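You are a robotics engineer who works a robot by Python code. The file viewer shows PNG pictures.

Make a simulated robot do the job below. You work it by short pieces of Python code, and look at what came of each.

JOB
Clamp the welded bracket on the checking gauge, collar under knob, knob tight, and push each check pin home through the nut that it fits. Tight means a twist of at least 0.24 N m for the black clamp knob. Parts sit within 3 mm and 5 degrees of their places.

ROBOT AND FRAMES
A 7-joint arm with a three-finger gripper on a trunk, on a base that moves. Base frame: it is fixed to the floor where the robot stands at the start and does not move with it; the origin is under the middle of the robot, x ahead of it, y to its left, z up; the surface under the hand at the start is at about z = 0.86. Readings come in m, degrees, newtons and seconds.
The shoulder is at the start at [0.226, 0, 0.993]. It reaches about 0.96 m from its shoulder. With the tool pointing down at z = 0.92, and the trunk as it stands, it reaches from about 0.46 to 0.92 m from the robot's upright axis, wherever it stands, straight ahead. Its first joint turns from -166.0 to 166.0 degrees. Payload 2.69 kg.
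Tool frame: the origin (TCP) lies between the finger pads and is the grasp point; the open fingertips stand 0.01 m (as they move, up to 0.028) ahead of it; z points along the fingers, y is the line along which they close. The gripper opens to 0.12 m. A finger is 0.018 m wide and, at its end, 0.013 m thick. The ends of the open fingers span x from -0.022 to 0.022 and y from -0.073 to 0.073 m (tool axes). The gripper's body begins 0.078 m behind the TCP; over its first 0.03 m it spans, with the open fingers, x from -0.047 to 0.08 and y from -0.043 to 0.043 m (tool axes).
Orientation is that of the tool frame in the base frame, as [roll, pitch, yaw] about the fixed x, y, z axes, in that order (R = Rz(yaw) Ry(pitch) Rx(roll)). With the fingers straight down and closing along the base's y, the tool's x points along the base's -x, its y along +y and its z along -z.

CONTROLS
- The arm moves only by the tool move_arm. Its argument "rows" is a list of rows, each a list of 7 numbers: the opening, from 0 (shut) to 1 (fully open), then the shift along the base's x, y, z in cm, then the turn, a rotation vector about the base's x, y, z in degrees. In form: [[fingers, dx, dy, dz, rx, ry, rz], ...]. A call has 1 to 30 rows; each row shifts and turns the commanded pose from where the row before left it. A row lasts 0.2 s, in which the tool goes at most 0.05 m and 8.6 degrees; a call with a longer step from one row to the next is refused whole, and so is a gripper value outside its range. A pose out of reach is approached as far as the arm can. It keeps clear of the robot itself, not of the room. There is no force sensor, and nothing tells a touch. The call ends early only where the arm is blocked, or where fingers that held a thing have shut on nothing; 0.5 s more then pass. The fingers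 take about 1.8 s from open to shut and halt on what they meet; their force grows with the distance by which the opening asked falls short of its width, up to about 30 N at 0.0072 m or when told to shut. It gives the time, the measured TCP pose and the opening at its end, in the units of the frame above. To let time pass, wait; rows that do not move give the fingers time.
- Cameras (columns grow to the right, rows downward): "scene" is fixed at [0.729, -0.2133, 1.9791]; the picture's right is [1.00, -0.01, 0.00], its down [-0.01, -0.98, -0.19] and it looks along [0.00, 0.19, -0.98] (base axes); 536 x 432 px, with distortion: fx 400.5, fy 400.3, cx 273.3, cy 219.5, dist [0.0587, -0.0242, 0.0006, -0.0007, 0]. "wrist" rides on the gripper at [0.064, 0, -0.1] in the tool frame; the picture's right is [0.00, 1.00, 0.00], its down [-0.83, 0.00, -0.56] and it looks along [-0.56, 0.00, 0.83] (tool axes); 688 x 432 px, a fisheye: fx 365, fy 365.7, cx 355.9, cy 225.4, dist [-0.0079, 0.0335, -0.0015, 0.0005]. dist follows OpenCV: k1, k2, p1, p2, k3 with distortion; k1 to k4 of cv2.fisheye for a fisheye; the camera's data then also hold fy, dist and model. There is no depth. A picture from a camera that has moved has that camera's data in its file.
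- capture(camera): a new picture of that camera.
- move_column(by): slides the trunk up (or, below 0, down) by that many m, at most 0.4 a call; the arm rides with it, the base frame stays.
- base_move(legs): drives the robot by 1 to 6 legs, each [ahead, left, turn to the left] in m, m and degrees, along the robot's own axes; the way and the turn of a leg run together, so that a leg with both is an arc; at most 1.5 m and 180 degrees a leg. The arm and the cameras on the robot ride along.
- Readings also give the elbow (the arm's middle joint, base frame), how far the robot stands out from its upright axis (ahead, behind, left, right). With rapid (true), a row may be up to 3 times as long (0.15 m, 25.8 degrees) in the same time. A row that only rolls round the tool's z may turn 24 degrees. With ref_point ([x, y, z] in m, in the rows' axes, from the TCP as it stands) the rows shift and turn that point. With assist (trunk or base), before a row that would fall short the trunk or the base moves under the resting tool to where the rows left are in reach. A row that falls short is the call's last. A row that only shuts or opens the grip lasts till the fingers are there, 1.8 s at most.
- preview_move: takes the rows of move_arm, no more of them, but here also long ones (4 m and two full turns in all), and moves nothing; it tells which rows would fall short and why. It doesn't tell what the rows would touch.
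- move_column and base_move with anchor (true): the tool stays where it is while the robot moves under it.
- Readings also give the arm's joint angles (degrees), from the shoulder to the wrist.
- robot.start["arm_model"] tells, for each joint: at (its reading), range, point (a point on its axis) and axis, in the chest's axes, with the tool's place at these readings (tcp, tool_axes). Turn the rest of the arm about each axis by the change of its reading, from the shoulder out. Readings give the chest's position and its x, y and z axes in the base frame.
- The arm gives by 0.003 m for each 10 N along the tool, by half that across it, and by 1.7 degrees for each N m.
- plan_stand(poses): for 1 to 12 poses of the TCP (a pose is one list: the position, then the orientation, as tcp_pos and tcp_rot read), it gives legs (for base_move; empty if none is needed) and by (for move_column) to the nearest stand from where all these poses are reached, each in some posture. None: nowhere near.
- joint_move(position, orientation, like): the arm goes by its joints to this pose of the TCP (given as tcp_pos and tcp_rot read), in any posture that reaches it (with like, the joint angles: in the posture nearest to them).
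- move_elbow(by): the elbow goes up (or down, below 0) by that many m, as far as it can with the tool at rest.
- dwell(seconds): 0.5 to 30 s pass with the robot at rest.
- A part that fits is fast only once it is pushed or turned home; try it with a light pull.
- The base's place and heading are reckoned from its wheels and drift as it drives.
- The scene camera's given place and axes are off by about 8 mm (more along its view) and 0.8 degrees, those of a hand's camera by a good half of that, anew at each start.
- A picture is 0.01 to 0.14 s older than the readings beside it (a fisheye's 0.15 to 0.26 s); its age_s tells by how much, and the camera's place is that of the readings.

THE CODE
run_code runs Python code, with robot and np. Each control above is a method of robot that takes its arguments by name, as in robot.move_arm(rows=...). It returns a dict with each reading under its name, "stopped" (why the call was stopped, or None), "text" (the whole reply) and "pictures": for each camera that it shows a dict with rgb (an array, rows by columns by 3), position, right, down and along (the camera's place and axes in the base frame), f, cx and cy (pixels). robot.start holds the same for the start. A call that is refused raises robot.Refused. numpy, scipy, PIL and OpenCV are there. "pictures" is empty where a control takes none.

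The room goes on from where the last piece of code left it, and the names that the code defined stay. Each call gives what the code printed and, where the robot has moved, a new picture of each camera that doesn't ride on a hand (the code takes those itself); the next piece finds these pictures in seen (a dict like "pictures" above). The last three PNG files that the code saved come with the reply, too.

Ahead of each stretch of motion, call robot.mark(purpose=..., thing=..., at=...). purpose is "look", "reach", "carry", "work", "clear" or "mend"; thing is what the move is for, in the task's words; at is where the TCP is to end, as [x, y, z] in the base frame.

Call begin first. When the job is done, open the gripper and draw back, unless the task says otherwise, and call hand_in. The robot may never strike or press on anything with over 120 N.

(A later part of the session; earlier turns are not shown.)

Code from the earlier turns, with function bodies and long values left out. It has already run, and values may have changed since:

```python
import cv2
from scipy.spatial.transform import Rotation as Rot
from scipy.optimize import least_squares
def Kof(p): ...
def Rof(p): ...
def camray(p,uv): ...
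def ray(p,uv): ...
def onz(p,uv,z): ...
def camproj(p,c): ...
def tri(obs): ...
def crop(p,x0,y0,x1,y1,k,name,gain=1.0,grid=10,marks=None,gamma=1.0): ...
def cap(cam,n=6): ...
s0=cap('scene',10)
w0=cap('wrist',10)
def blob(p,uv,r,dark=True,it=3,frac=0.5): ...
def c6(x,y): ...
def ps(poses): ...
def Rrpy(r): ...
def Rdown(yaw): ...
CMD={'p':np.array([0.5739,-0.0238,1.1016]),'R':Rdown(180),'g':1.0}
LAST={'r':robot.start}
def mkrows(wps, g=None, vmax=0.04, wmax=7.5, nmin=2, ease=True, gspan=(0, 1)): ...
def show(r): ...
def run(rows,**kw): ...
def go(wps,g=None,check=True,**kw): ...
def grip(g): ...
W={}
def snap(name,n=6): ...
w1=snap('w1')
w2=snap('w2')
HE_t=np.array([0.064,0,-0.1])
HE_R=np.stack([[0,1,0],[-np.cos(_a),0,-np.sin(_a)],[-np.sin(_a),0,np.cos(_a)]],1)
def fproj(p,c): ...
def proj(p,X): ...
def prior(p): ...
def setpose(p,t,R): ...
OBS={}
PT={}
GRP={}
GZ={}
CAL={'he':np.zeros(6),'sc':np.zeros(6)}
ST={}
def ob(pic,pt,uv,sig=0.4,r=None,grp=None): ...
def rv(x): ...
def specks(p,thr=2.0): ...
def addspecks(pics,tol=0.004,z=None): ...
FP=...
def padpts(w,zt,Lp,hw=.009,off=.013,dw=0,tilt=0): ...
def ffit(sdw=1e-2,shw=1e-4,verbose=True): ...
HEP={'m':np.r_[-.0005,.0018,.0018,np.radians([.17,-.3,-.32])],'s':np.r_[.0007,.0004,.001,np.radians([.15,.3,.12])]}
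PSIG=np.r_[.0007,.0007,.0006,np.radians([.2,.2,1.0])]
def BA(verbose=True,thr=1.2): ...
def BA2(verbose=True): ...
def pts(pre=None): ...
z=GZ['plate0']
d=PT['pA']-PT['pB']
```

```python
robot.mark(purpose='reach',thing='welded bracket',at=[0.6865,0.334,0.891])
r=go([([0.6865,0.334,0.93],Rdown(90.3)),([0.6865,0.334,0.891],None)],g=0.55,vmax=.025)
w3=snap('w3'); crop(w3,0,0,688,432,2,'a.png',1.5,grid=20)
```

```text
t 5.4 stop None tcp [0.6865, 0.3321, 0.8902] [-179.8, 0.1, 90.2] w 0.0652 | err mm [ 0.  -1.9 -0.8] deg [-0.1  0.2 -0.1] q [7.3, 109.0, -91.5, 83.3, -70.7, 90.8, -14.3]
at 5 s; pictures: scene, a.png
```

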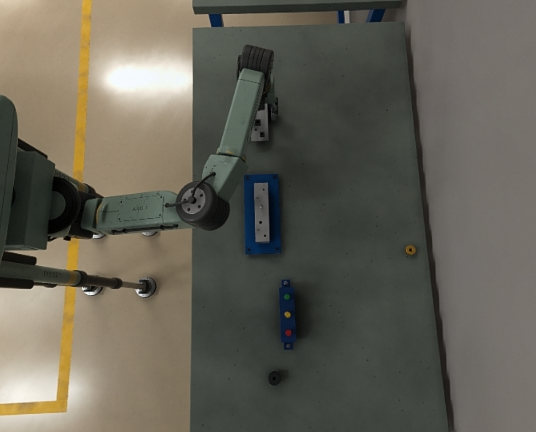

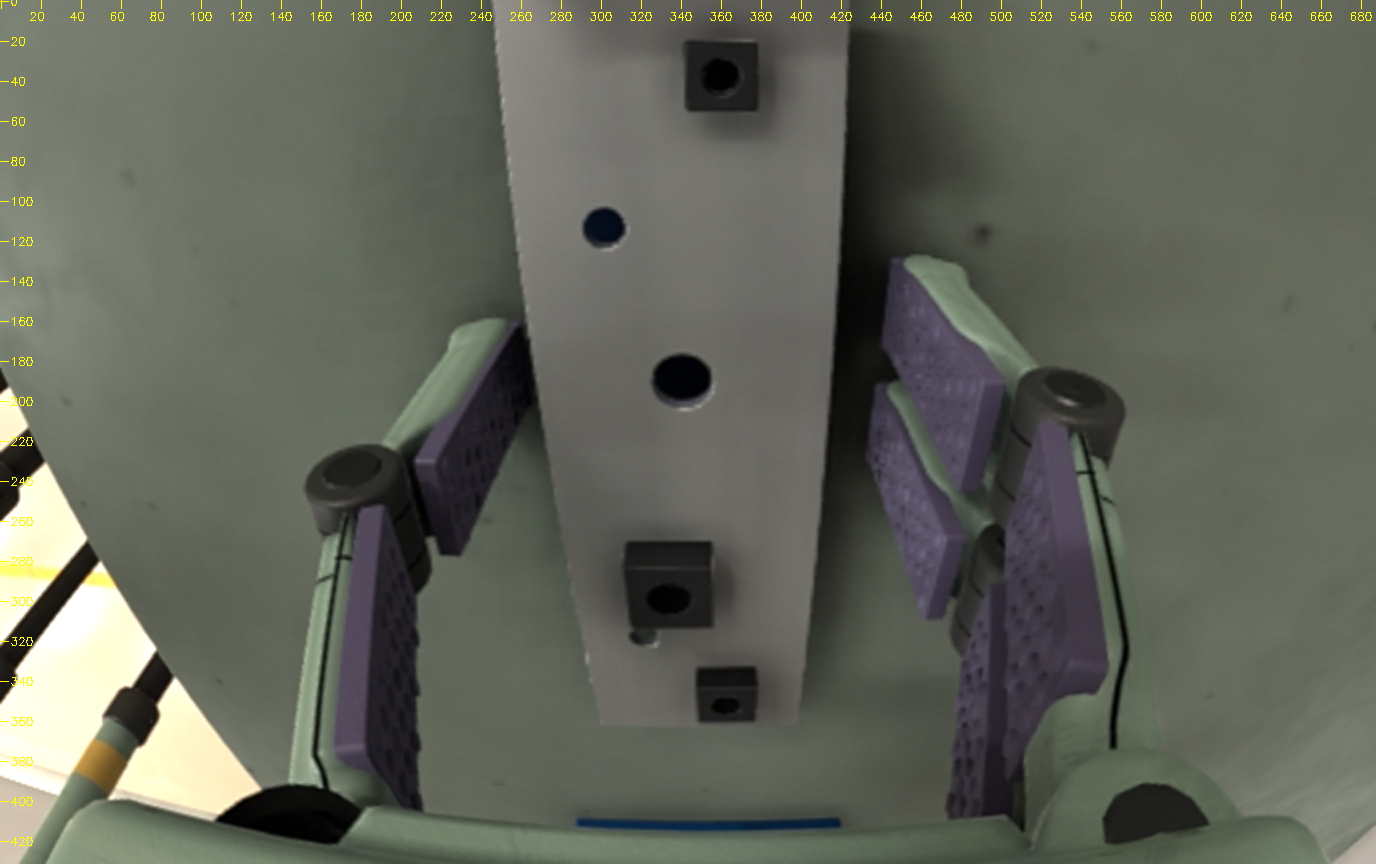

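```python
def edgepts(p,c,r0,r1,angs,sign=1,ch=None,ell=(1,1)):
    g=p['rgb'].astype(np.float32); g=g.mean(2) if ch is None else g@np.array(ch,np.float32)
    out=[];rs=np.arange(r0,r1,.1)
    for a in np.radians(angs):
        d=np.array([np.cos(a)*ell[0],np.sin(a)*ell[1]])
        v=cv2.remap(g,(c[0]+rs*d[0]).astype(np.float32)[None],(c[1]+rs*d[1]).astype(np.float32)[None],cv2.INTER_CUBIC)[0]
        dv=np.gradient(cv2.GaussianBlur(v[None],(0,0),4,borderType=cv2.BORDER_REPLICATE)[0]); dv=dv*sign if sign else np.abs(dv)
        out.append(np.array(c)+rs[dv.argmax()]*d)
    return np.array(out)
def circfit(X,r=None):
    X=X[:,:2];m=X.mean(0)
    f=lambda x:(np.linalg.norm(X-x[:2],axis=1)-(x[2] if r is None else r))
    s_=least_squares(f,[m[0],m[1],np.linalg.norm(X-m,axis=1).mean()],loss='soft_l1',f_scale=1e-4,x_scale=1e-3)
    return s_.x[:2],(s_.x[2] if r is None else r),np.median(np.abs(s_.fun))
def hole(p,c,r0,r1,z,angs=range(0,360,10),sign=1,ell=(1,1),ch=None,r=None):
    e=edgepts(p,c,r0,r1,list(angs),sign,ch,ell);cc,rr,er=circfit(onz(p,e,z),r);X=np.r_[cc,z]
    return proj(p,X)[0],X,rr,er,e
def precal(p):
    t,R=prior(p);s_=p.get('stand',0)
    if s_ in ST:
        e=ST[s_];Q=rv(e[3:]);c=np.array([.7,0,.9]);t=Q@(t-c)+c+e[:3];R=Q@R
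    setpose(p,t+R@(HE_t+CAL['he'][:3]),R@rv(CAL['he'][3:])@HE_R);p['tool']=(t,R)
precal(w3)
M=[]
for n,c,r0,r1 in(('pA',(301.5,113.5),7,14),('pC',(340.5,189.5),10,19)):
    uv,X,rr,er,e=hole(w3,c,r0,r1,GZ['plate0'],angs=range(150,391,10));print(n,uv,X,rr*2e3,er*1e3);M+=list(e)+[uv];ob('w3',n,uv,.5)
ob('w3','e1',(300,361.3),.8);ob('w3','e2',(398.7,361.8),.8)
BA2(False);addspecks(['w3'],tol=.004);BA2();pts('p')
t,R=w3['tool'];print('pC in tool',R.T@(PT['pC']-t),'pA',R.T@(PT['pA']-t),'pB',R.T@(PT['pB']-t))
crop(w3,275,90,375,215,8,'a.png',1.9,marks=M)
crop(w3,285,255,415,375,8,'b.png',1.9)
```

```text
pA [301.5408 113.6942] [0.6706 0.3631 0.8748] 6.811818081655724 0.05678073311341306
pC [340.4212 189.9673] [0.683  0.3352 0.8748] 10.431132904469713 0.07497437373143057
s0 42 rms 0.18 d mm [-7.1  1.7  2.3] deg [ 0.21 -0.19  0.27] 
w0 65 rms 0.21 d mm [ 0.4  1.1 -0.3] deg [-0.04 -0.11  0.05] tool-cmd [-0.1  1.3 -0.6] [ 0.01 -0.09  0.12]
w1 57 rms 0.21 d mm [-0.7 -1.   1.1] deg [0.07 0.22 1.32] tool-cmd [-1.4 -0.3  0.6] [-0.08  0.17  1.25]
w2 29 rms 0.18 d mm [-0.5 -3.4  0.5] deg [ 0.08 -0.13  1.33] tool-cmd [-2.  -4.1  0.7] [-0.23  0.07  1.5 ]
w3 12 rms 0.19 d mm [ 0.9  2.6 -1.9] deg [-0.   -0.02  0.07] tool-cmd [ 0.9  1.3 -2.6] [-0.08  0.1   0.08]
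he mm [-1.   1.8  1.8] +- [0.7 0.4 1. ] deg [ 0.14 -0.09 -0.36] +- [0.09 0.11 0.12]
{'bolt': (0.8691, 0.0013), 'gtop': (0.8975, 0.0013), 'plate0': (0.8785, 0.0013), 'table': (0.8556, 0.0013)} {}
bad []
pA [0.6724 0.3668 0.8785]
pB [0.6749 0.2769 0.8785]
pC [0.6841 0.3402 0.8785]
pC in tool [ 0.0049 -0.0033  0.0098] pA [ 0.0316 -0.0148  0.0098] pB [-0.0583 -0.0129  0.01  ]
at 5 s; pictures: a.png, b.png
```

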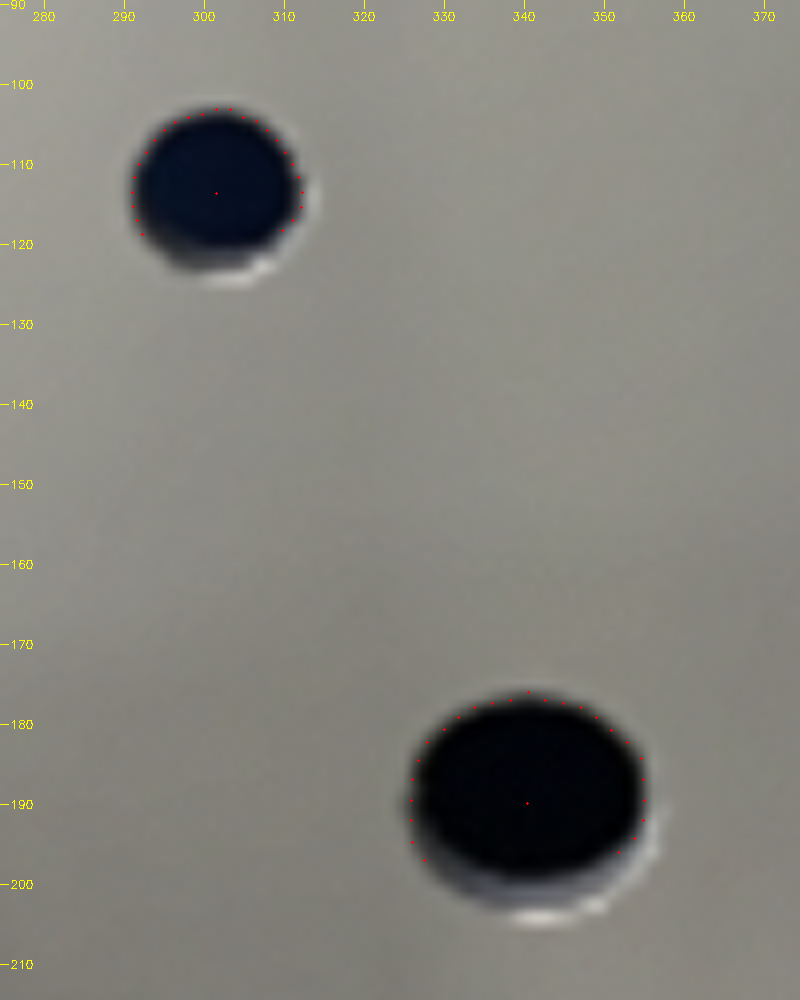

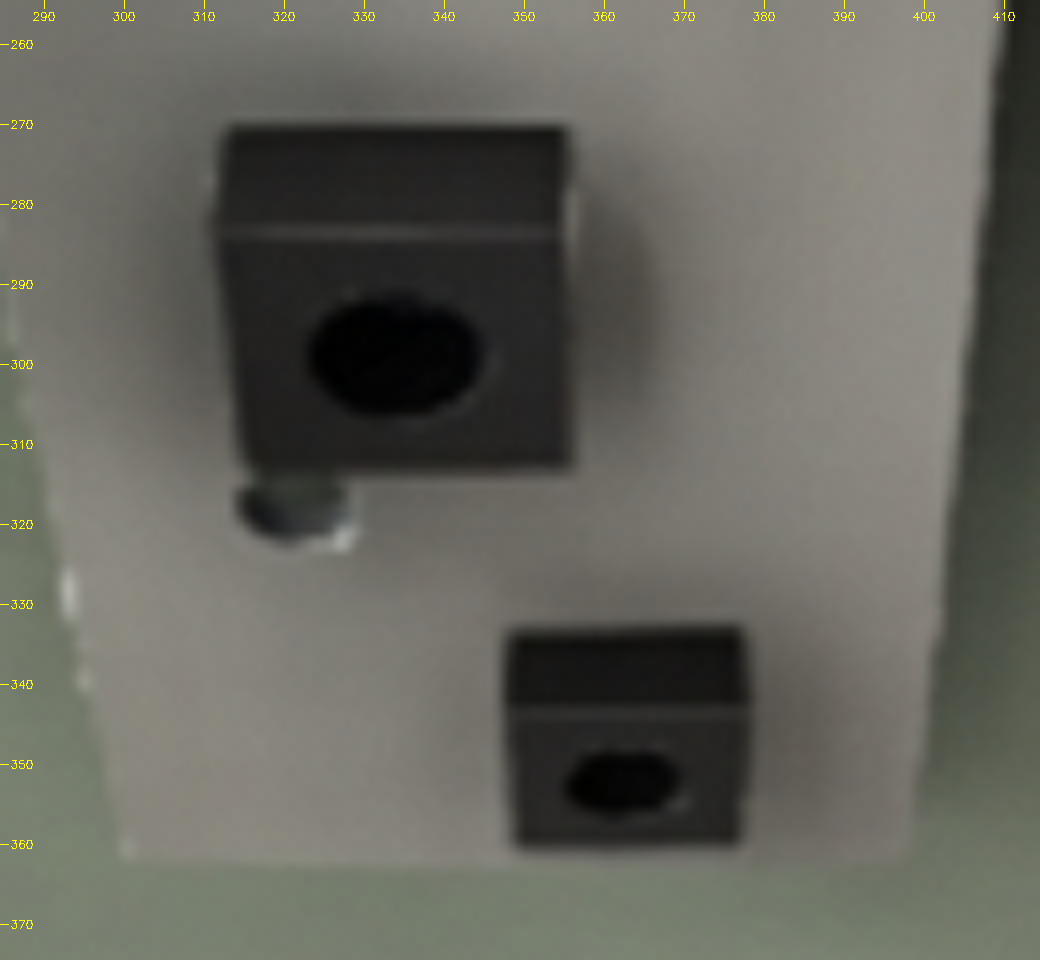

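```python
def flow(a,b,pts_):
    ga=np.clip(a['rgb'].mean(2)*1.5,0,255).astype(np.uint8);gb=np.clip(b['rgb'].mean(2)*1.5,0,255).astype(np.uint8)
    p0=np.array(pts_,np.float32).reshape(-1,1,2);p1,st,_=cv2.calcOpticalFlowPyrLK(ga,gb,p0,None,winSize=(31,31))
    return (p1-p0).reshape(-1,2)
import time
q=robot.capture(camera='wrist')['pictures']['wrist'];print(q['age_s'],w3['age_s'],w2['age_s'],w1['age_s'],q['position'],flow(w3,q,[(301,113),(340,190),(362,350),(360,38)]))
time.sleep(1.0)
q=robot.capture(camera='wrist')['pictures']['wrist'];print(q['age_s'],q['position'],flow(w3,q,[(301,113),(340,190),(362,350),(360,38)]))
for k in('w0','w1','w2','w3'):
    p=W[k];print(k,'camtcp-cmd',(p['camtcp'][0]-p['cmd'][0])*1e3,(p['camtcp'][1]*p['cmd'][1].inv()).as_rotvec(degrees=True),'read-cmd',(p['read'][0]-p['cmd'][0])*1e3)
```

```text
0.249 0.249 0.252 0.229 [0.6863 0.3964 0.9893] [[ 0.0177  0.0066]
 [-0.0054  0.0018]
 [ 0.0834 -0.1277]
 [ 0.0117  0.019 ]]
0.249 [0.6863 0.3964 0.9893] [[ 0.0103  0.009 ]
 [-0.0183 -0.0018]
 [ 0.0937 -0.1408]
 [-0.007   0.0057]]
w0 camtcp-cmd [-1.2499  0.2377 -0.4674] [ 0.0579 -0.0291  0.2117] read-cmd [-0.2  0.3 -0.4]
w1 camtcp-cmd [-1.4151  0.1116 -0.841 ] [-0.2598 -0.0768 -0.0135] read-cmd [-0.6  2.  -0.7]
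w2 camtcp-cmd [-2.9119 -1.3006 -0.1354] [-0.422   0.3267  0.429 ] read-cmd [-1.5 -0.8  0.7]
w3 camtcp-cmd [ 0.0168 -1.8217 -1.5575] [-0.128   0.1596  0.143 ] read-cmd [ 0.  -1.9 -0.8]
at 5 s; pictures: none, as the robot has not moved
```

```python
def dwell(s_=0.5):
    r=robot.dwell(seconds=s_);LAST['r']=r;show(r);return r
dwell(.5)
q=cap('wrist',3);print(q['age_s'],q['position'],flow(w3,q,[(301,113),(340,190),(362,350),(360,38)]))
```

```text
t 5.9 stop None tcp [0.6865, 0.3323, 0.8903] [-179.8, 0.0, 90.2] w 0.0652 | err mm [ 0.  -1.7 -0.7] deg [-0.   0.2 -0.1] q [7.3, 109.0, -91.5, 83.3, -70.7, 90.8, -14.3]
0.258 [0.6863 0.3965 0.9894] [[-0.228   0.4567]
 [-0.344   0.3028]
 [-0.2013 -0.322 ]
 [-0.33    0.6984]]
at 6 s; pictures: scene
```

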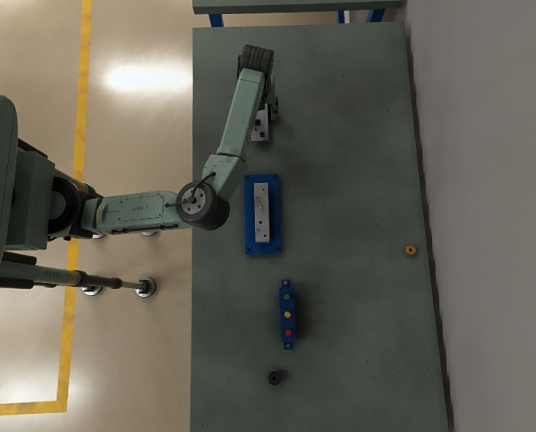

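```python
w3b=snap('w3b')
r=run([[.5,-.3,0,.3,0,0,1.3],[.44,0,0,0,0,0,0],[0,0,0,0,0,0,0]])
w4=snap('w4'); crop(w4,0,0,688,432,2,'a.png',1.5,grid=20)
```

```text
t 7.4 stop None tcp [0.6836, 0.3323, 0.8948] [-179.8, 0.0, 91.6] w 0.0492 | err mm [ 0.1 -1.7  0.8] deg [-0.01  0.2   0.  ] q [7.4, 109.3, -91.1, 83.8, -70.5, 91.1, -15.4]
at 7 s; pictures: scene, a.png
```

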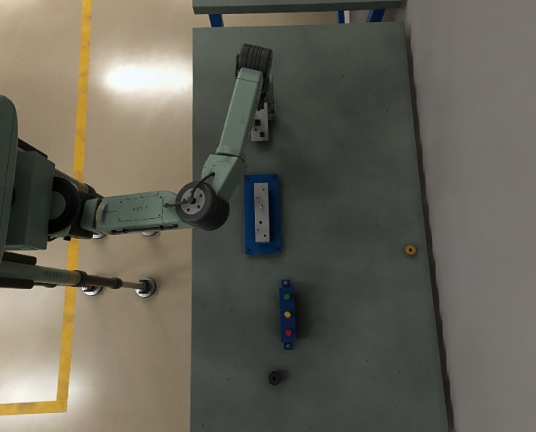

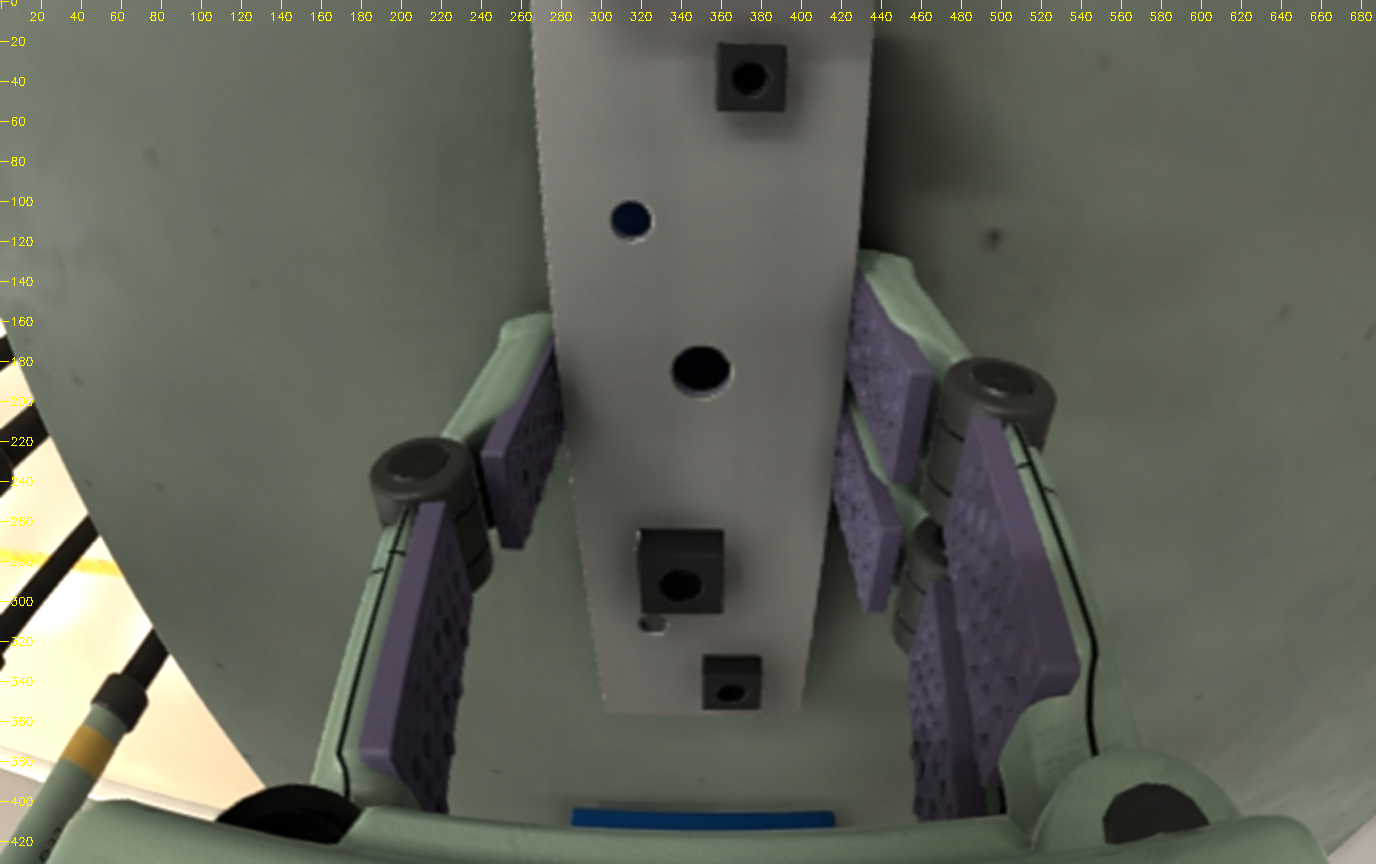

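```python
import re
# allow for lag in the two views taken straight after fast moves
_oldprior={}
for k,dv in(('w1',(-1.7,-4.4,1.6)),('w2',(-1.6,-5.9,1.8))):
    t,R=W[k]['prior'];_oldprior[k]=(t,R);W[k]['prior']=(t+np.array(dv)*1e-3*.8,rv([0,0,np.radians(1.3)])@R)
BA2();pts()
def nutc(p,c,r,z,ell=(1,1)):
    uv,X,rr,er,e=hole(p,c,r*.6,r*1.4,z,ell=ell);print(uv,X,round(rr*2e3,2),round(er*1e3,2));return uv
z=GZ['plate0']
ob('w3','nL',nutc(w3,(333.9,298.8),10.7,z+.008,(1,.75)),.4);ob('w2','nL',nutc(w2,(346.2,160.3),7,z+.008),.4);ob('w1','nL',nutc(w1,(573,23),5,z+.008),.6)
ob('w3','nM',nutc(w3,(362.2,352.3),7,z+.006,(1,.6)),.4);ob('w2','nM',nutc(w2,(362.6,212.6),5.2,z+.006,(1,.85)),.4);ob('w1','nM',nutc(w1,(543.3,61),4,z+.006),.6)
uvS=nutc(w3,(359.5,37.5),9,z+.004)
BA2(False);pts('n');print('nS',onz(w3,uvS,GZ['plate0']+.004))
print('stud base',tri([(w0,(417.5,206)),(w1,(319,227.5)),(w2,(346.5,401))]))
print('stud top',tri([(w0,(420,219.5)),(w1,(316.3,245.5)),(s0,c6(279,850))]))
print('dowelA base',tri([(w0,(444.5,198)),(w1,(334.7,201)),(w2,(336.3,388.3))]),'top',tri([(w0,(445.5,202.5)),(w1,(334.2,207.5)),(w2,(335.6,396.5))]))
print('dowelB base',tri([(w0,(351,199)),(w1,(262,261))]))
crop(w0,405,190,455,230,20,'a.png',1.3)
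crop(w1,300,190,350,255,16,'b.png',1.3)
crop(w3,330,10,390,65,14,'c.png',3)
```

```text
s0 42 rms 0.18 d mm [-9.   0.6  0.3] deg [ 0.24 -0.23  0.24] 
w0 65 rms 0.20 d mm [0.1 0.  0. ] deg [-0.05 -0.14  0.06] tool-cmd [-0.4  0.2 -0.3] [ 0.01 -0.12  0.13]
w1 57 rms 0.20 d mm [0.  0.5 0.5] deg [0.1  0.2  0.04] tool-cmd [-2.  -2.3  1.3] [-0.05  0.15  1.27]
w2 29 rms 0.18 d mm [-0.1 -1.   0.1] deg [ 0.1  -0.12  0.03] tool-cmd [-2.9 -6.4  1.7] [-0.22  0.08  1.51]
w3 12 rms 0.18 d mm [ 0.   0.3 -0.7] deg [-0.02  0.    0.09] tool-cmd [ 0.1 -0.9 -1.5] [-0.09  0.12  0.1 ]
he mm [-0.8  1.9  1.8] +- [0.6 0.4 1. ] deg [ 0.13 -0.07 -0.33] +- [0.09 0.11 0.12]
{'bolt': (0.8705, 0.0013), 'gtop': (0.8988, 0.0012), 'plate0': (0.8798, 0.0012), 'table': (0.857, 0.0012)} {}
bad []
gS [0.6972 0.0882 0.8989]
gL [ 0.6888 -0.0052  0.8988]
gM [ 0.7009 -0.0418  0.8988]
b1 [0.6504 0.1307 0.8705]
b2 [0.7284 0.1332 0.8705]
b3 [ 0.6564 -0.0775  0.8705]
b4 [ 0.7342 -0.0752  0.8705]
pA [0.6716 0.3648 0.8798]
pB [0.674  0.275  0.8797]
pC [0.6833 0.3382 0.8798]
c1 [0.6705 0.1071 0.8988]
c2 [0.7091 0.1089 0.8988]
c3 [ 0.6751 -0.0583  0.8988]
c4 [ 0.714  -0.0575  0.8988]
e1 [0.6611 0.2394 0.8798]
e2 [0.7115 0.2407 0.8798]
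collar [ 1.1044 -0.0786  0.8673]
knob [ 0.7248 -0.4113  0.8755]
green [ 0.7586 -0.2052  0.9223]
[333.8556 299.2451] [0.6805 0.2947 0.8878] 8.37 0.1
[345.9702 160.2931] [0.6803 0.295  0.8878] 8.09 0.12
[572.7394  23.1328] [0.6806 0.2952 0.8878] 8.32 0.09
[362.3528 352.3745] [0.6925 0.2573 0.8858] 6.4 0.13
[362.3733 212.5311] [0.6925 0.2582 0.8858] 6.72 0.16
[543.054   61.2173] [0.6927 0.2587 0.8858] 6.61 0.08
[359.7197  37.1497] [0.6889 0.3884 0.8838] 4.79 0.15
nL [0.6805 0.2951 0.888 ]
nM [0.6925 0.2586 0.8866]
nS [0.6889 0.3884 0.8838]
stud base (array([0.6906, 0.0385, 0.898 ]), [array([-0.3,  0.8]), array([0.3, 0.1]), array([-0.9, -0.4])])
stud top (array([0.6919, 0.0365, 0.9188]), [array([-2. ,  0.1]), array([-0. , -0.4]), array([-0. , -0.6])])
dowelA base (array([0.6803, 0.0647, 0.8983]), [array([0.2, 0.2]), array([-0.3,  0.4]), array([-0.2, -0.4])]) top (array([0.6803, 0.0641, 0.9072]), [array([0.5, 0.4]), array([-1. ,  0.3]), array([ 0.1, -0.5])])
dowelB base (array([ 0.6828, -0.0258,  0.8983]), [array([-0. ,  0.2]), array([-0.1, -0.2])])
at 7 s; pictures: a.png, b.png, c.png
```

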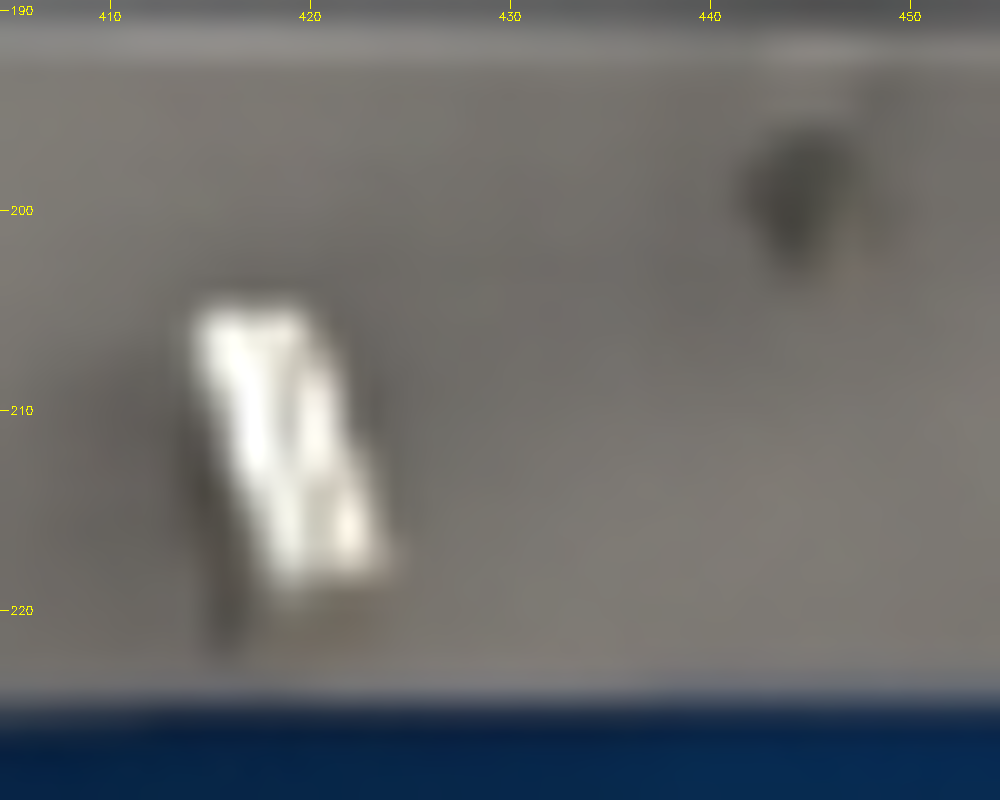

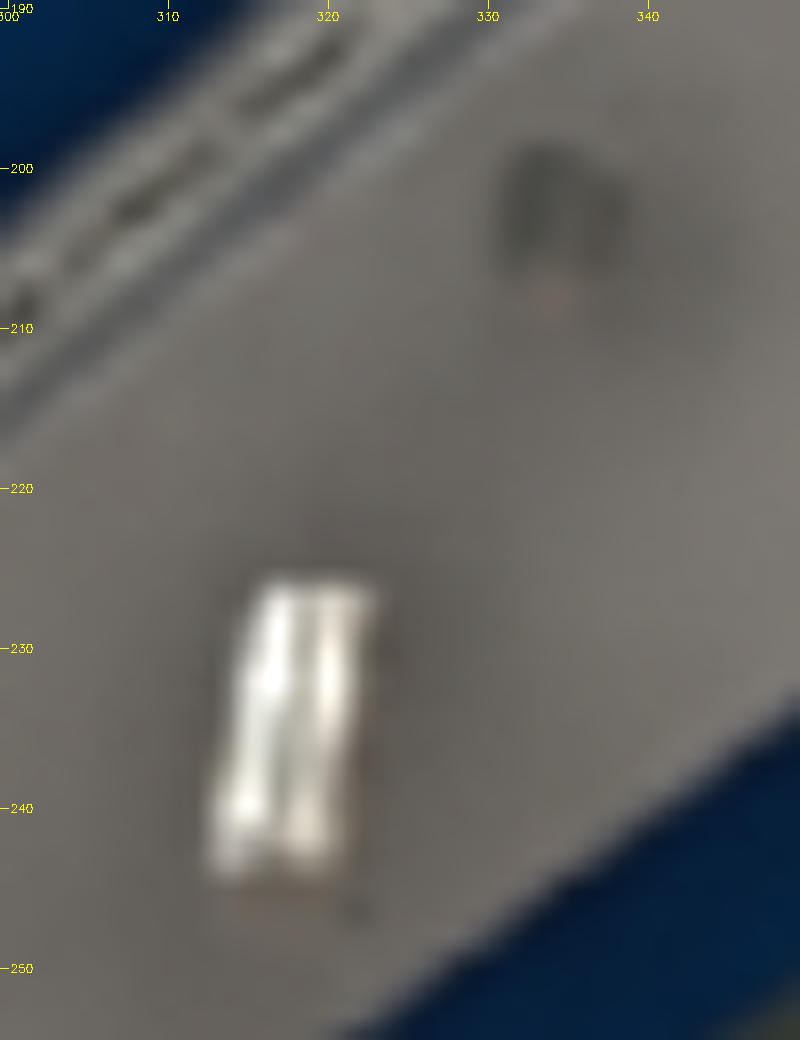

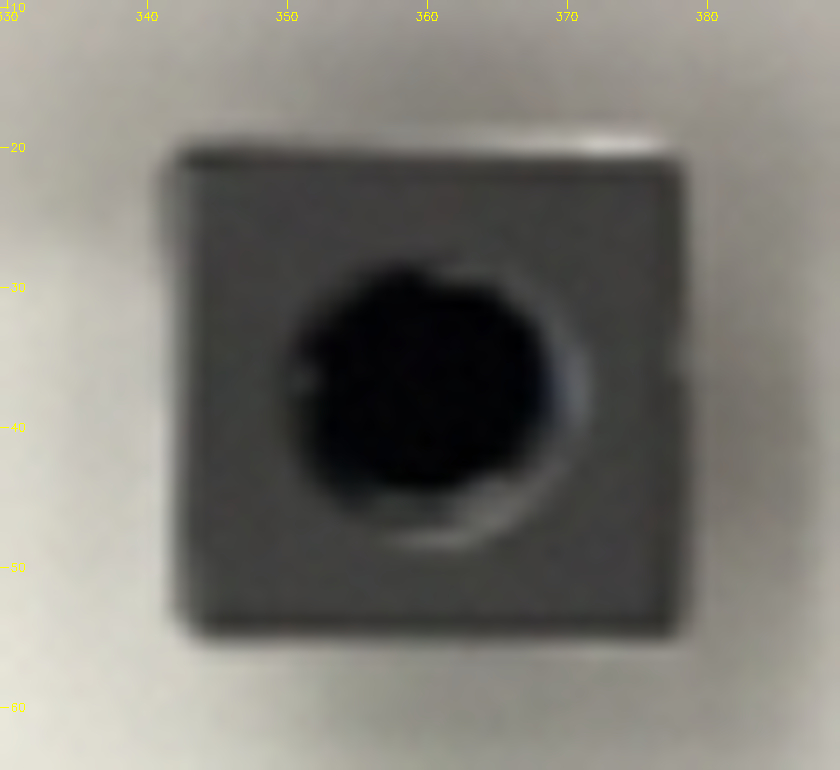

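```python
robot.mark(purpose='carry',thing='welded bracket',at=[0.692,0.033,0.916])
r=go([([0.6835,0.334,0.915],None),([0.684,0.315,0.945],None),([0.686,0.24,0.962],None),([0.691,0.06,0.958],None),([0.692,0.0325,0.948],None)],vmax=.035)
dwell(.5)
w5=snap('w5');precal(w5); crop(w5,0,0,688,432,2,'a.png',1.5,grid=20,marks=proj(w5,[PT[b] for b in('b1','b2','b3','b4','c3','c4','green')]))
print(flow(w4,w5,[(315,109),(350,185),(365,345),(375,38)]))
```

```text
t 10.0 stop None tcp [0.6916, 0.029, 0.9468] [-179.8, 0.0, 91.7] w 0.0492 | err mm [-0.4 -3.5 -1.2] deg [-0.01  0.2   0.1 ] q [51.4, 109.3, -76.8, 102.6, -67.9, 98.0, -36.7]
t 10.5 stop None tcp [0.6916, 0.0294, 0.947] [-179.8, 0.1, 91.6] w 0.0492 | err mm [-0.4 -3.1 -1. ] deg [-0.11  0.2  -0.  ] q [51.3, 109.4, -76.9, 102.6, -67.9, 98.0, -36.6]
[[-0.2559  0.4688]
 [-0.4557 -0.1196]
 [ 0.0855 -0.1954]
 [12.551  11.1859]]
at 11 s; pictures: scene, a.png
```

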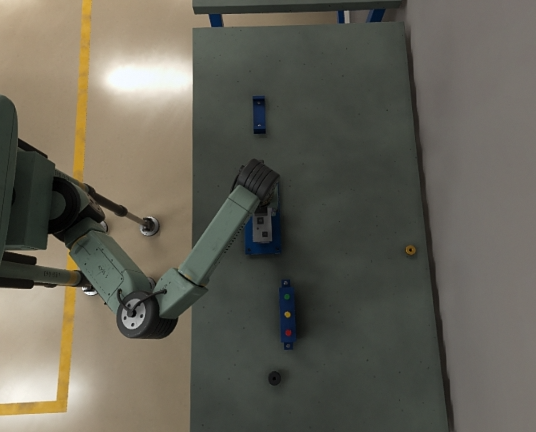

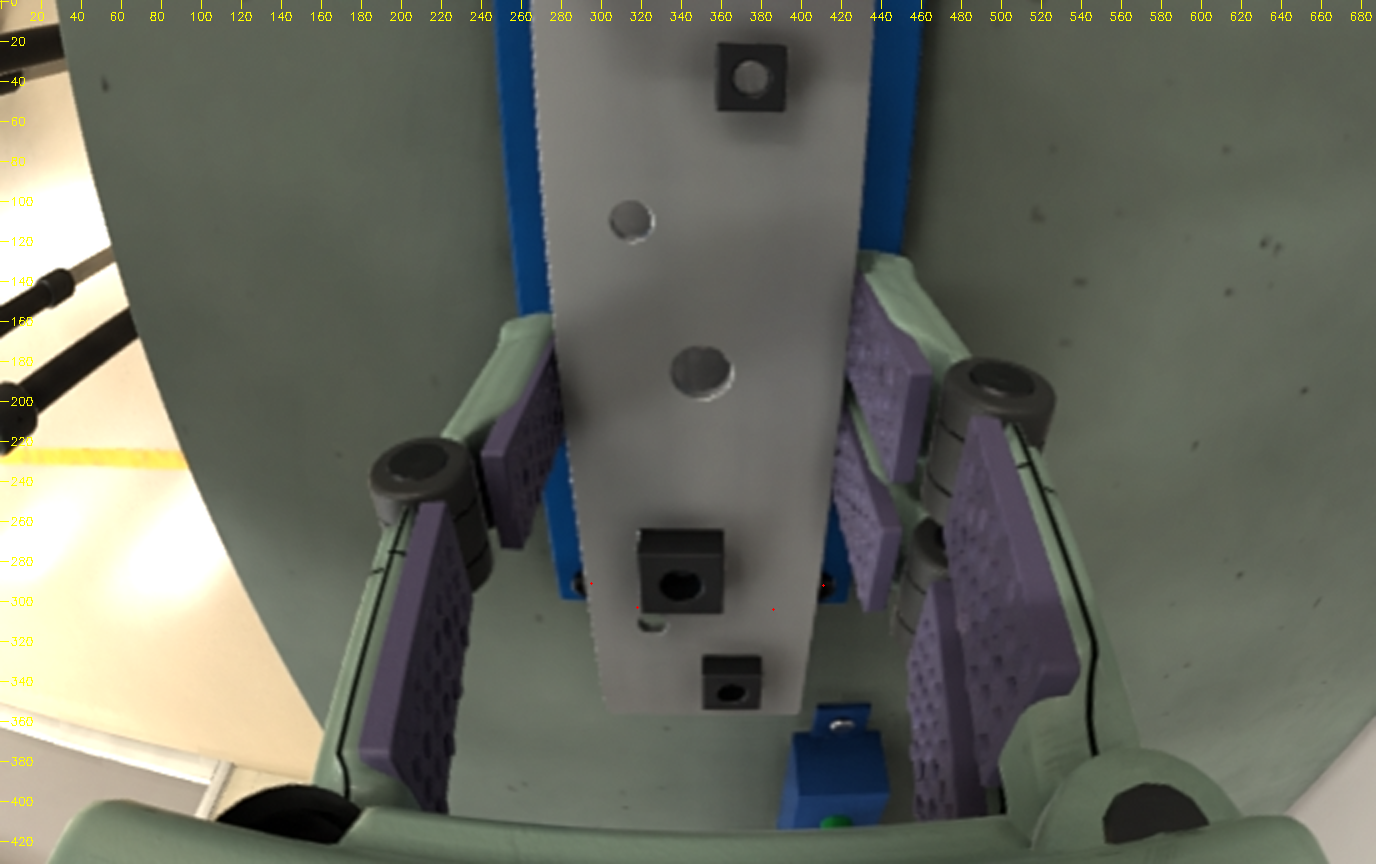

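```python
def snap(name,n=6):
    p=cap('wrist',n); p['cmd']=(CMD['p'].copy(),CMD['R']); r=LAST['r']; p['read']=(np.array(r['tcp_pos']),Rrpy(r['tcp_rot'])); p['w']=r['grip_width']; p['q']=r['joint angles']; p['stand']=CMD.get('stand',0); p['loaded']=True; W[name]=p; precal(p); return p
t,R=w5['prior']; w5['prior']=((w5['camtcp'][0]+w5['read'][0])/2,R);precal(w5)
print(w5['camtcp'][0]-w5['read'][0])
addspecks(['w5'],tol=.004);BA2(False);addspecks(['w5'],tol=.003);BA2()
# bracket model (origin pC, base axes as it lay)
PT['nS']=onz(w3,(360.4,37.8),GZ['plate0']+.005)
BM={k:PT[k]-PT['pC'] for k in('pA','pB','pC','e1','e2','nL','nM','nS')}
def brpose(p,obs,t0):
    def f(x): return np.r_[((proj(p,[rv(x[3:])@BM[k]+x[:3] for k in obs])-np.array(list(obs.values())))/.4).ravel(),x[3:5]/.01]
    s_=least_squares(f,np.r_[t0,0,0,0],x_scale=1e-3);print('res',np.round(s_.fun*.4,1));return s_.x
zp=w5['tool'][0][2]-.0145
o={'pA':hole(w5,(315.5,109.5),7,14,zp,range(150,391,10),0)[0],'pC':hole(w5,(350.5,185.5),10,19,zp,range(150,391,10),0)[0],'nL':nutc(w5,(339.5,291.7),10.5,zp+.008,(1,.75)),'nM':nutc(w5,(365,345.5),7,zp+.006,(1,.6)),'nS':(375.2,37.7),'e1':(302.5,355.3),'e2':(399.3,356.3)}
print(o)
x=brpose(w5,o,[.69,.037,zp]);print(x[:3],np.degrees(x[3:]))
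for a,b in(('nS','gS'),('nL','gL'),('nM','gM')): print(a,(PT[b]-(rv(x[3:])@BM[a]+x[:3]))*1e3)
crop(w5,290,10,410,210,5,'a.png',1.7,marks=proj(w5,[rv(x[3:])@BM[k]+x[:3] for k in BM]))
crop(w5,265,255,445,385,7,'b.png',1.9,marks=np.r_[proj(w5,[rv(x[3:])@BM[k]+x[:3] for k in BM]),proj(w5,[PT['b3'],PT['b4']])])
```

```text
[-0.0002  0.0015 -0.002 ]
s0 42 rms 0.18 d mm [-10.4  -0.1   0.2] deg [ 0.28 -0.26  0.14] 
w0 67 rms 0.22 d mm [-0.2  0.1 -0.1] deg [-0.03 -0.17 -0.03] tool-cmd [-0.7  0.2 -0.4] [ 0.02 -0.15  0.04]
w1 59 rms 0.21 d mm [-0.1  0.3  0.5] deg [ 0.1   0.2  -0.05] tool-cmd [-2.1 -2.5  1.3] [-0.05  0.14  1.18]
w2 31 rms 0.19 d mm [-0.1 -1.1  0.1] deg [ 0.09 -0.11 -0.07] tool-cmd [-2.9 -6.5  1.7] [-0.22  0.09  1.41]
w3 14 rms 0.18 d mm [ 0.   0.3 -0.8] deg [-0.02  0.01 -0.01] tool-cmd [ 0.  -1.  -1.6] [-0.1   0.13  0.  ]
w5 21 rms 0.15 d mm [0.4 0.2 0.2] deg [-0.01  0.02  0.07] tool-cmd [-0.1 -2.2 -1.8] [-0.07  0.15  0.19]
he mm [-0.5  2.   1.8] +- [0.5 0.4 1. ] deg [ 0.12 -0.05 -0.34] +- [0.08 0.09 0.11]
{'bolt': (0.8703, 0.0012), 'gtop': (0.8986, 0.0012), 'plate0': (0.8796, 0.0012), 'table': (0.8568, 0.0012)} {}
bad []
[339.6323 292.5128] [ 0.689  -0.0086  0.9397] 8.51 0.1
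[365.1302 346.128 ] [ 0.7012 -0.0461  0.9377] 6.62 0.1
{'pA': array([314.5827, 109.7942]), 'pC': array([349.5462, 185.6204]), 'nL': array([339.6323, 292.5128]), 'nM': array([365.1302, 346.128 ]), 'nS': (375.2, 37.7), 'e1': (302.5, 355.3), 'e2': (399.3, 356.3)}
res [-0.  -0.1  0.1 -0.3 -0.1  0.3 -0.1 -0.1 -0.   0.2 -0.1  0.   0.3 -0.   0.2  0.1]
[0.6917 0.0358 0.9329] [0.3221 0.1164 0.2218]
nS [ -0.4932   2.3899 -39.5733]
nL [ -0.6505   2.3455 -42.3713]
nM [ -0.6675   2.1239 -40.6827]
at 11 s; pictures: a.png, b.png
```

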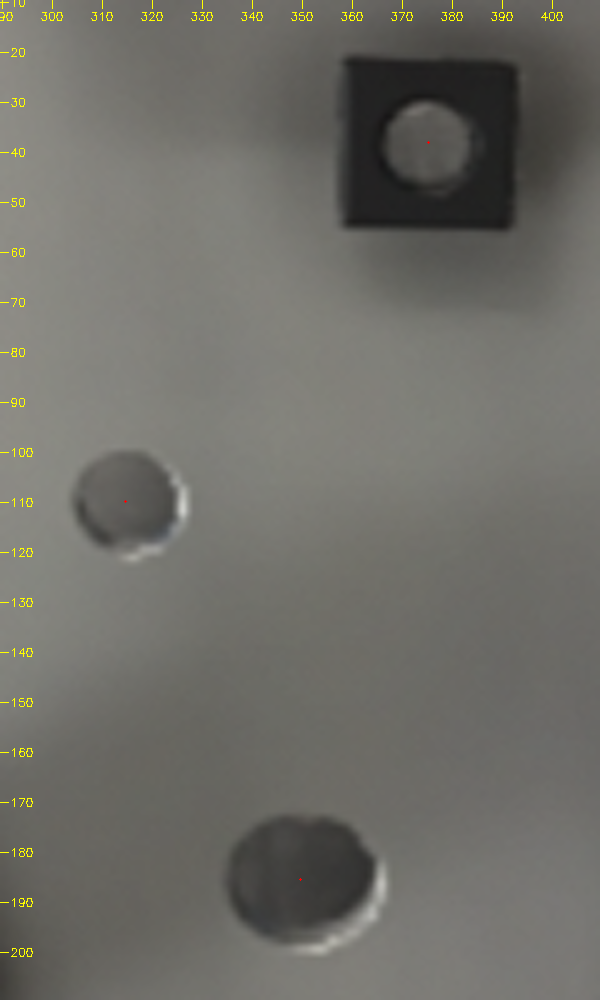

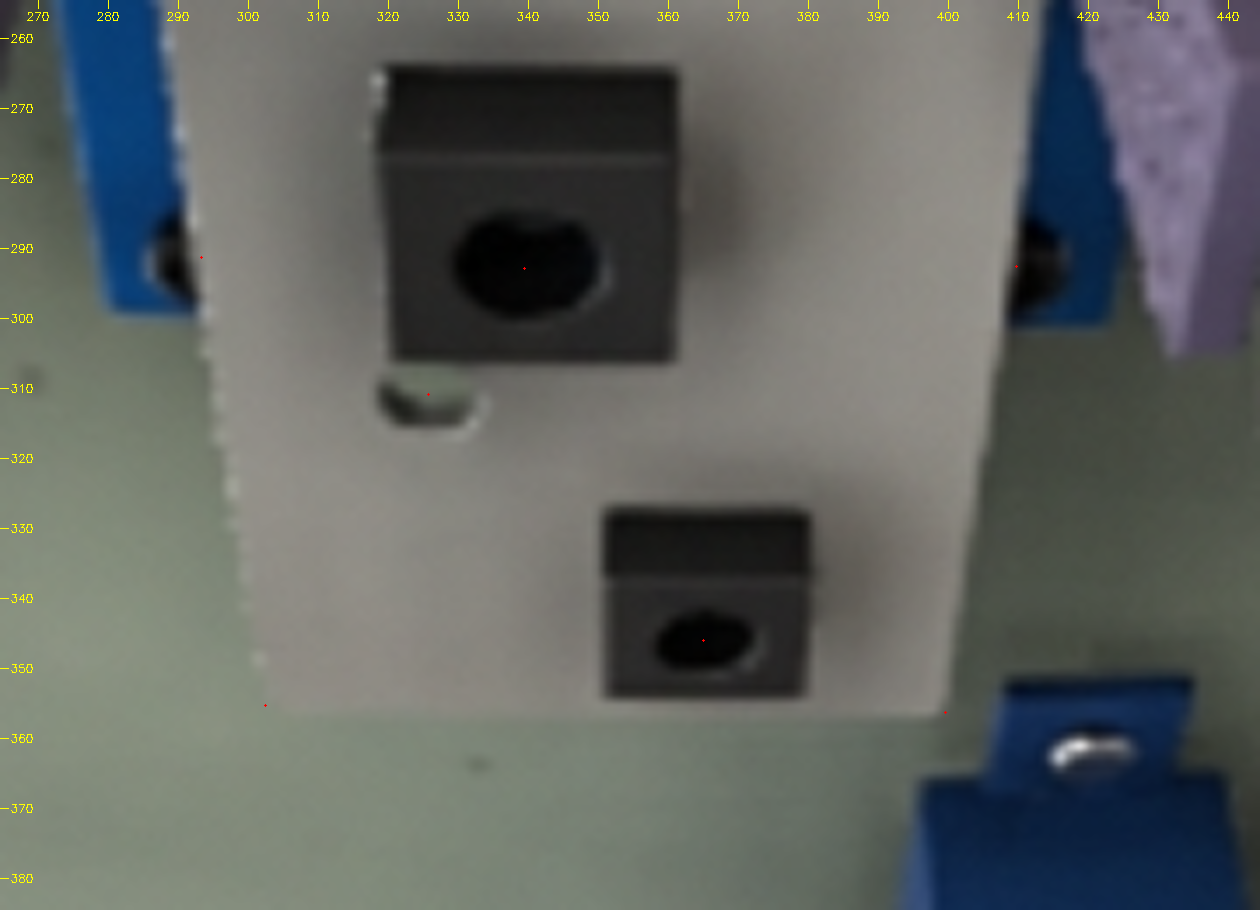

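```python
r=run([[0,-.06,.23,-.4,0,0,0],[0,0,0,-.8,0,0,0],[0,0,0,-.7,0,0,0]])
dwell(.5)
w6=snap('w6')
def loc(name,tol=.004):
    addspecks([name],tol=tol);BA2(False);addspecks([name],tol=.003);BA2([name])
loc('w6')
zp=w6['tool'][0][2]-.0135
x=brpose(w6,o,[.69,.037,zp]);print(x[:3],np.degrees(x[3:]))
for a,b in(('nS','gS'),('nL','gL'),('nM','gM')): print(a,(PT[b]-(rv(x[3:])@BM[a]+x[:3]))*1e3)
crop(w6,290,10,410,230,5,'a.png',1.7,marks=proj(w6,[rv(x[3:])@BM[k]+x[:3] for k in BM]+[PT['gS']]))
crop(w6,0,0,688,432,2,'b.png',1.5,grid=20)
```

```text
t 11.5 stop None tcp [0.6921, 0.0332, 0.9292] [-179.8, 0.0, 91.6] w 0.0492 | err mm [ 0.7 -1.6  0.2] deg [-0.01  0.2   0.  ] q [51.2, 108.2, -78.3, 104.0, -69.2, 96.5, -35.8]
t 12.0 stop None tcp [0.6921, 0.0332, 0.9292] [-179.8, 0.0, 91.6] w 0.0492 | err mm [ 0.7 -1.6  0.2] deg [-0.01  0.2   0.  ] q [51.2, 108.2, -78.3, 104.1, -69.2, 96.5, -35.8]
w6 27 rms 0.18 d mm [ 0.1  0.3 -0.4] deg [-0.02 -0.01 -0.09] tool-cmd [ 0.2 -1.6 -0.2] [-0.06  0.18  0.12]
he mm [-0.4  2.   1.8] +- [0.5 0.4 1. ] deg [ 0.12 -0.06 -0.33] +- [0.08 0.09 0.11]
{'bolt': (0.8704, 0.0012), 'gtop': (0.8987, 0.0011), 'plate0': (0.8797, 0.0011), 'table': (0.8569, 0.0011)} {}
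bad []
res [-0.  -0.1  0.1 -0.3 -0.1  0.3 -0.1 -0.1 -0.   0.2 -0.1 -0.   0.3 -0.   0.2  0.1]
[0.6913 0.0387 0.9156] [0.3301 0.1393 0.1481]
nS [ -0.2846  -0.54   -22.0954]
nL [ -0.3545  -0.5862 -24.8837]
nM [ -0.3347  -0.7932 -23.1853]
at 12 s; pictures: scene, a.png, b.png
```

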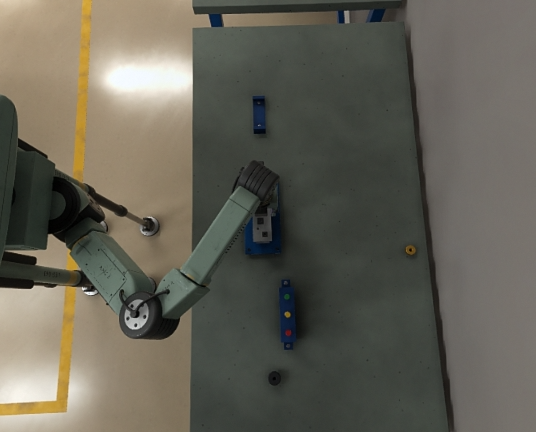

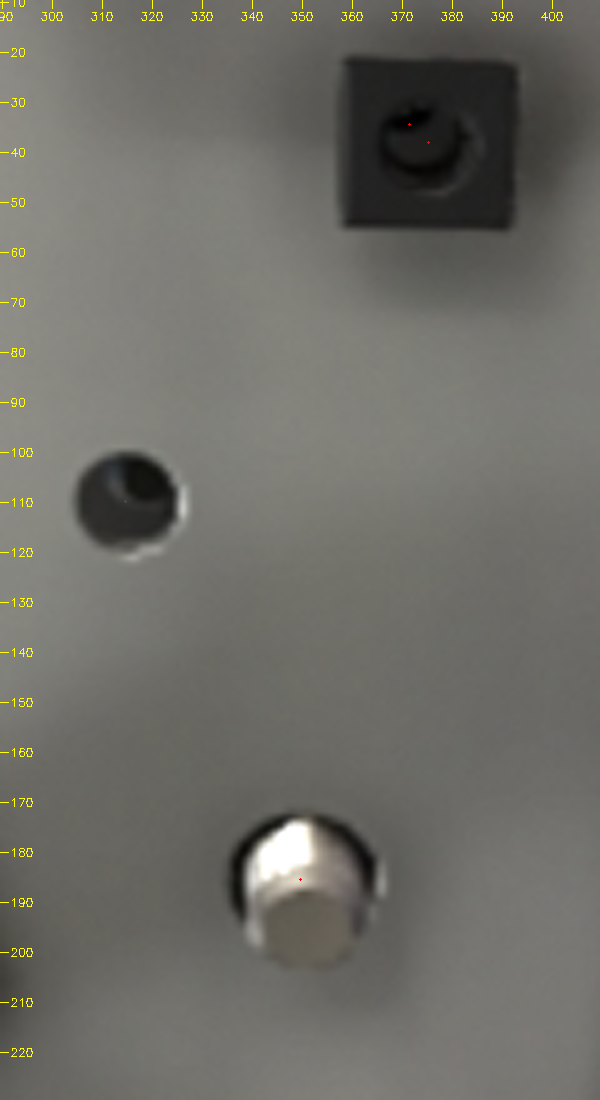

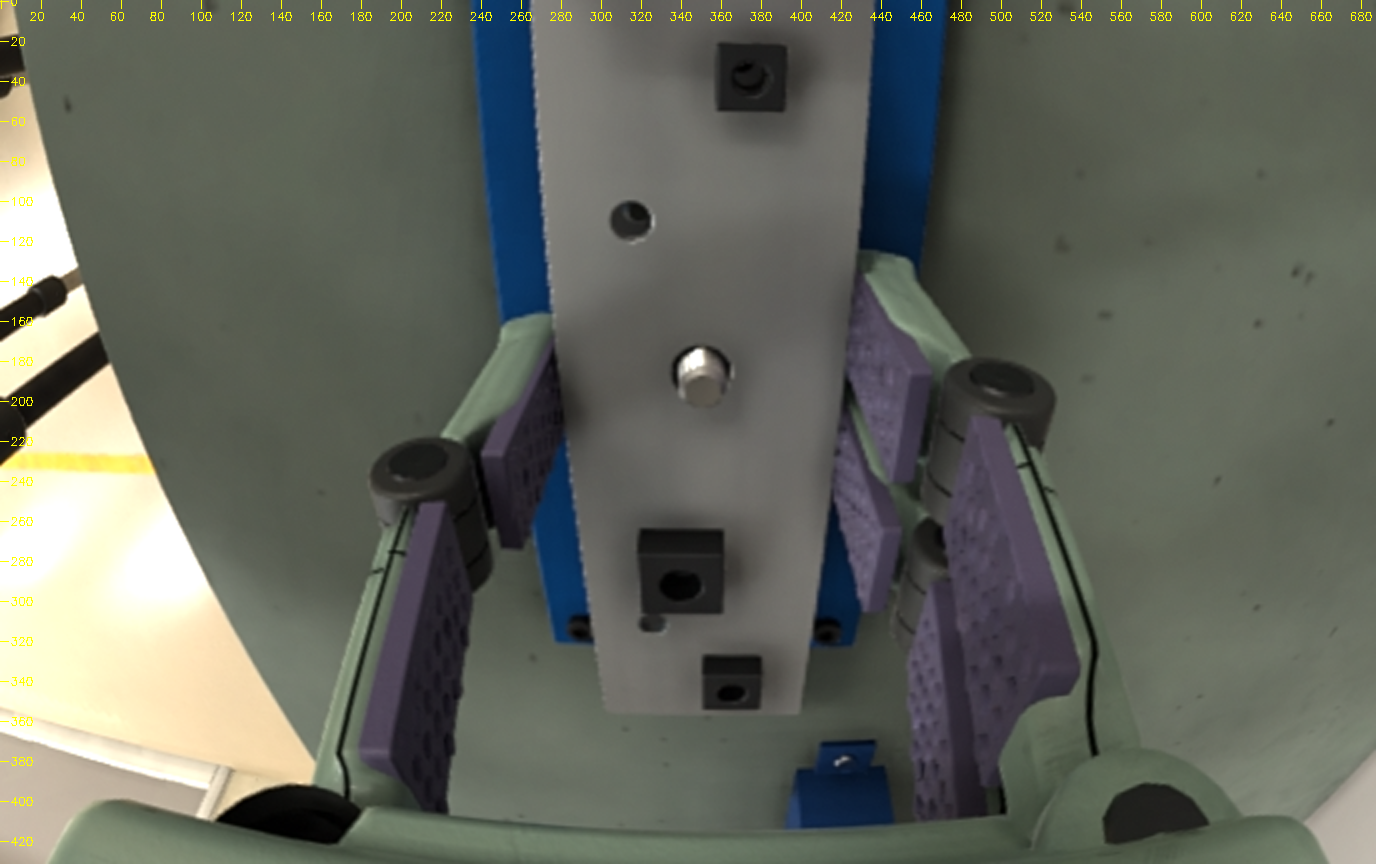

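```python
r=run([[0,-.01,-.04,-.4,0,0,0],[0,0,0,-.4,0,0,0],[0,0,0,-.4,0,0,0],[0,0,0,-.3,0,0,0]])
dwell(.5)
w7=snap('w7');loc('w7')
zp=w7['tool'][0][2]-.0135
print(flow(w6,w7,[(340,265),(365,330),(358,22),(302,355)]))
x=brpose(w7,o,[.69,.037,zp]);print(x[:3],np.degrees(x[3:]))
for a,b in(('nS','gS'),('nL','gL'),('nM','gM')): print(a,(PT[b]-(rv(x[3:])@BM[a]+x[:3]))*1e3)
crop(w7,290,10,410,250,5,'a.png',1.7,marks=proj(w7,[rv(x[3:])@BM[k]+x[:3] for k in BM]+[PT['gS']]))
crop(w7,265,255,445,385,7,'b.png',1.9,marks=np.r_[proj(w7,[rv(x[3:])@BM[k]+x[:3] for k in BM]),proj(w7,[PT['b3'],PT['b4']])])
```

```text
t 13.0 stop None tcp [0.692, 0.0336, 0.9164] [-179.8, 0.0, 91.6] w 0.0492 | err mm [ 0.7 -0.8  2.4] deg [-0.01  0.2   0.  ] q [51.2, 107.3, -79.4, 105.0, -70.4, 95.5, -35.4]
t 13.5 stop None tcp [0.692, 0.0336, 0.9164] [-179.8, 0.0, 91.6] w 0.0492 | err mm [ 0.7 -0.8  2.4] deg [-0.01  0.2   0.  ] q [51.2, 107.3, -79.4, 104.9, -70.4, 95.5, -35.4]
w7 27 rms 0.14 d mm [ 0.2  0.1 -0.1] deg [-0.01 -0.02 -0.08] tool-cmd [ 0.5 -1.3  1.6] [-0.05  0.16  0.05]
he mm [-0.3  2.   1.8] +- [0.5 0.3 1. ] deg [ 0.12 -0.06 -0.33] +- [0.07 0.08 0.11]
{'bolt': (0.8704, 0.0012), 'gtop': (0.8988, 0.0011), 'plate0': (0.8797, 0.0011), 'table': (0.8569, 0.0011)} {}
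bad []
[[ 1.122  -0.0202]
 [-0.081  -0.1068]
 [ 0.0981  0.1902]
 [ 0.5829  0.7304]]
res [-0.  -0.1  0.1 -0.3 -0.1  0.3 -0.1 -0.1 -0.   0.2 -0.1  0.   0.3 -0.   0.2  0.1]
[0.6915 0.0387 0.9024] [0.3366 0.1194 0.0744]
nS [-0.6194 -0.52   -8.876 ]
nL [ -0.5956  -0.5646 -11.6512]
nM [-0.5413 -0.7545 -9.9528]
at 14 s; pictures: scene, a.png, b.png
```

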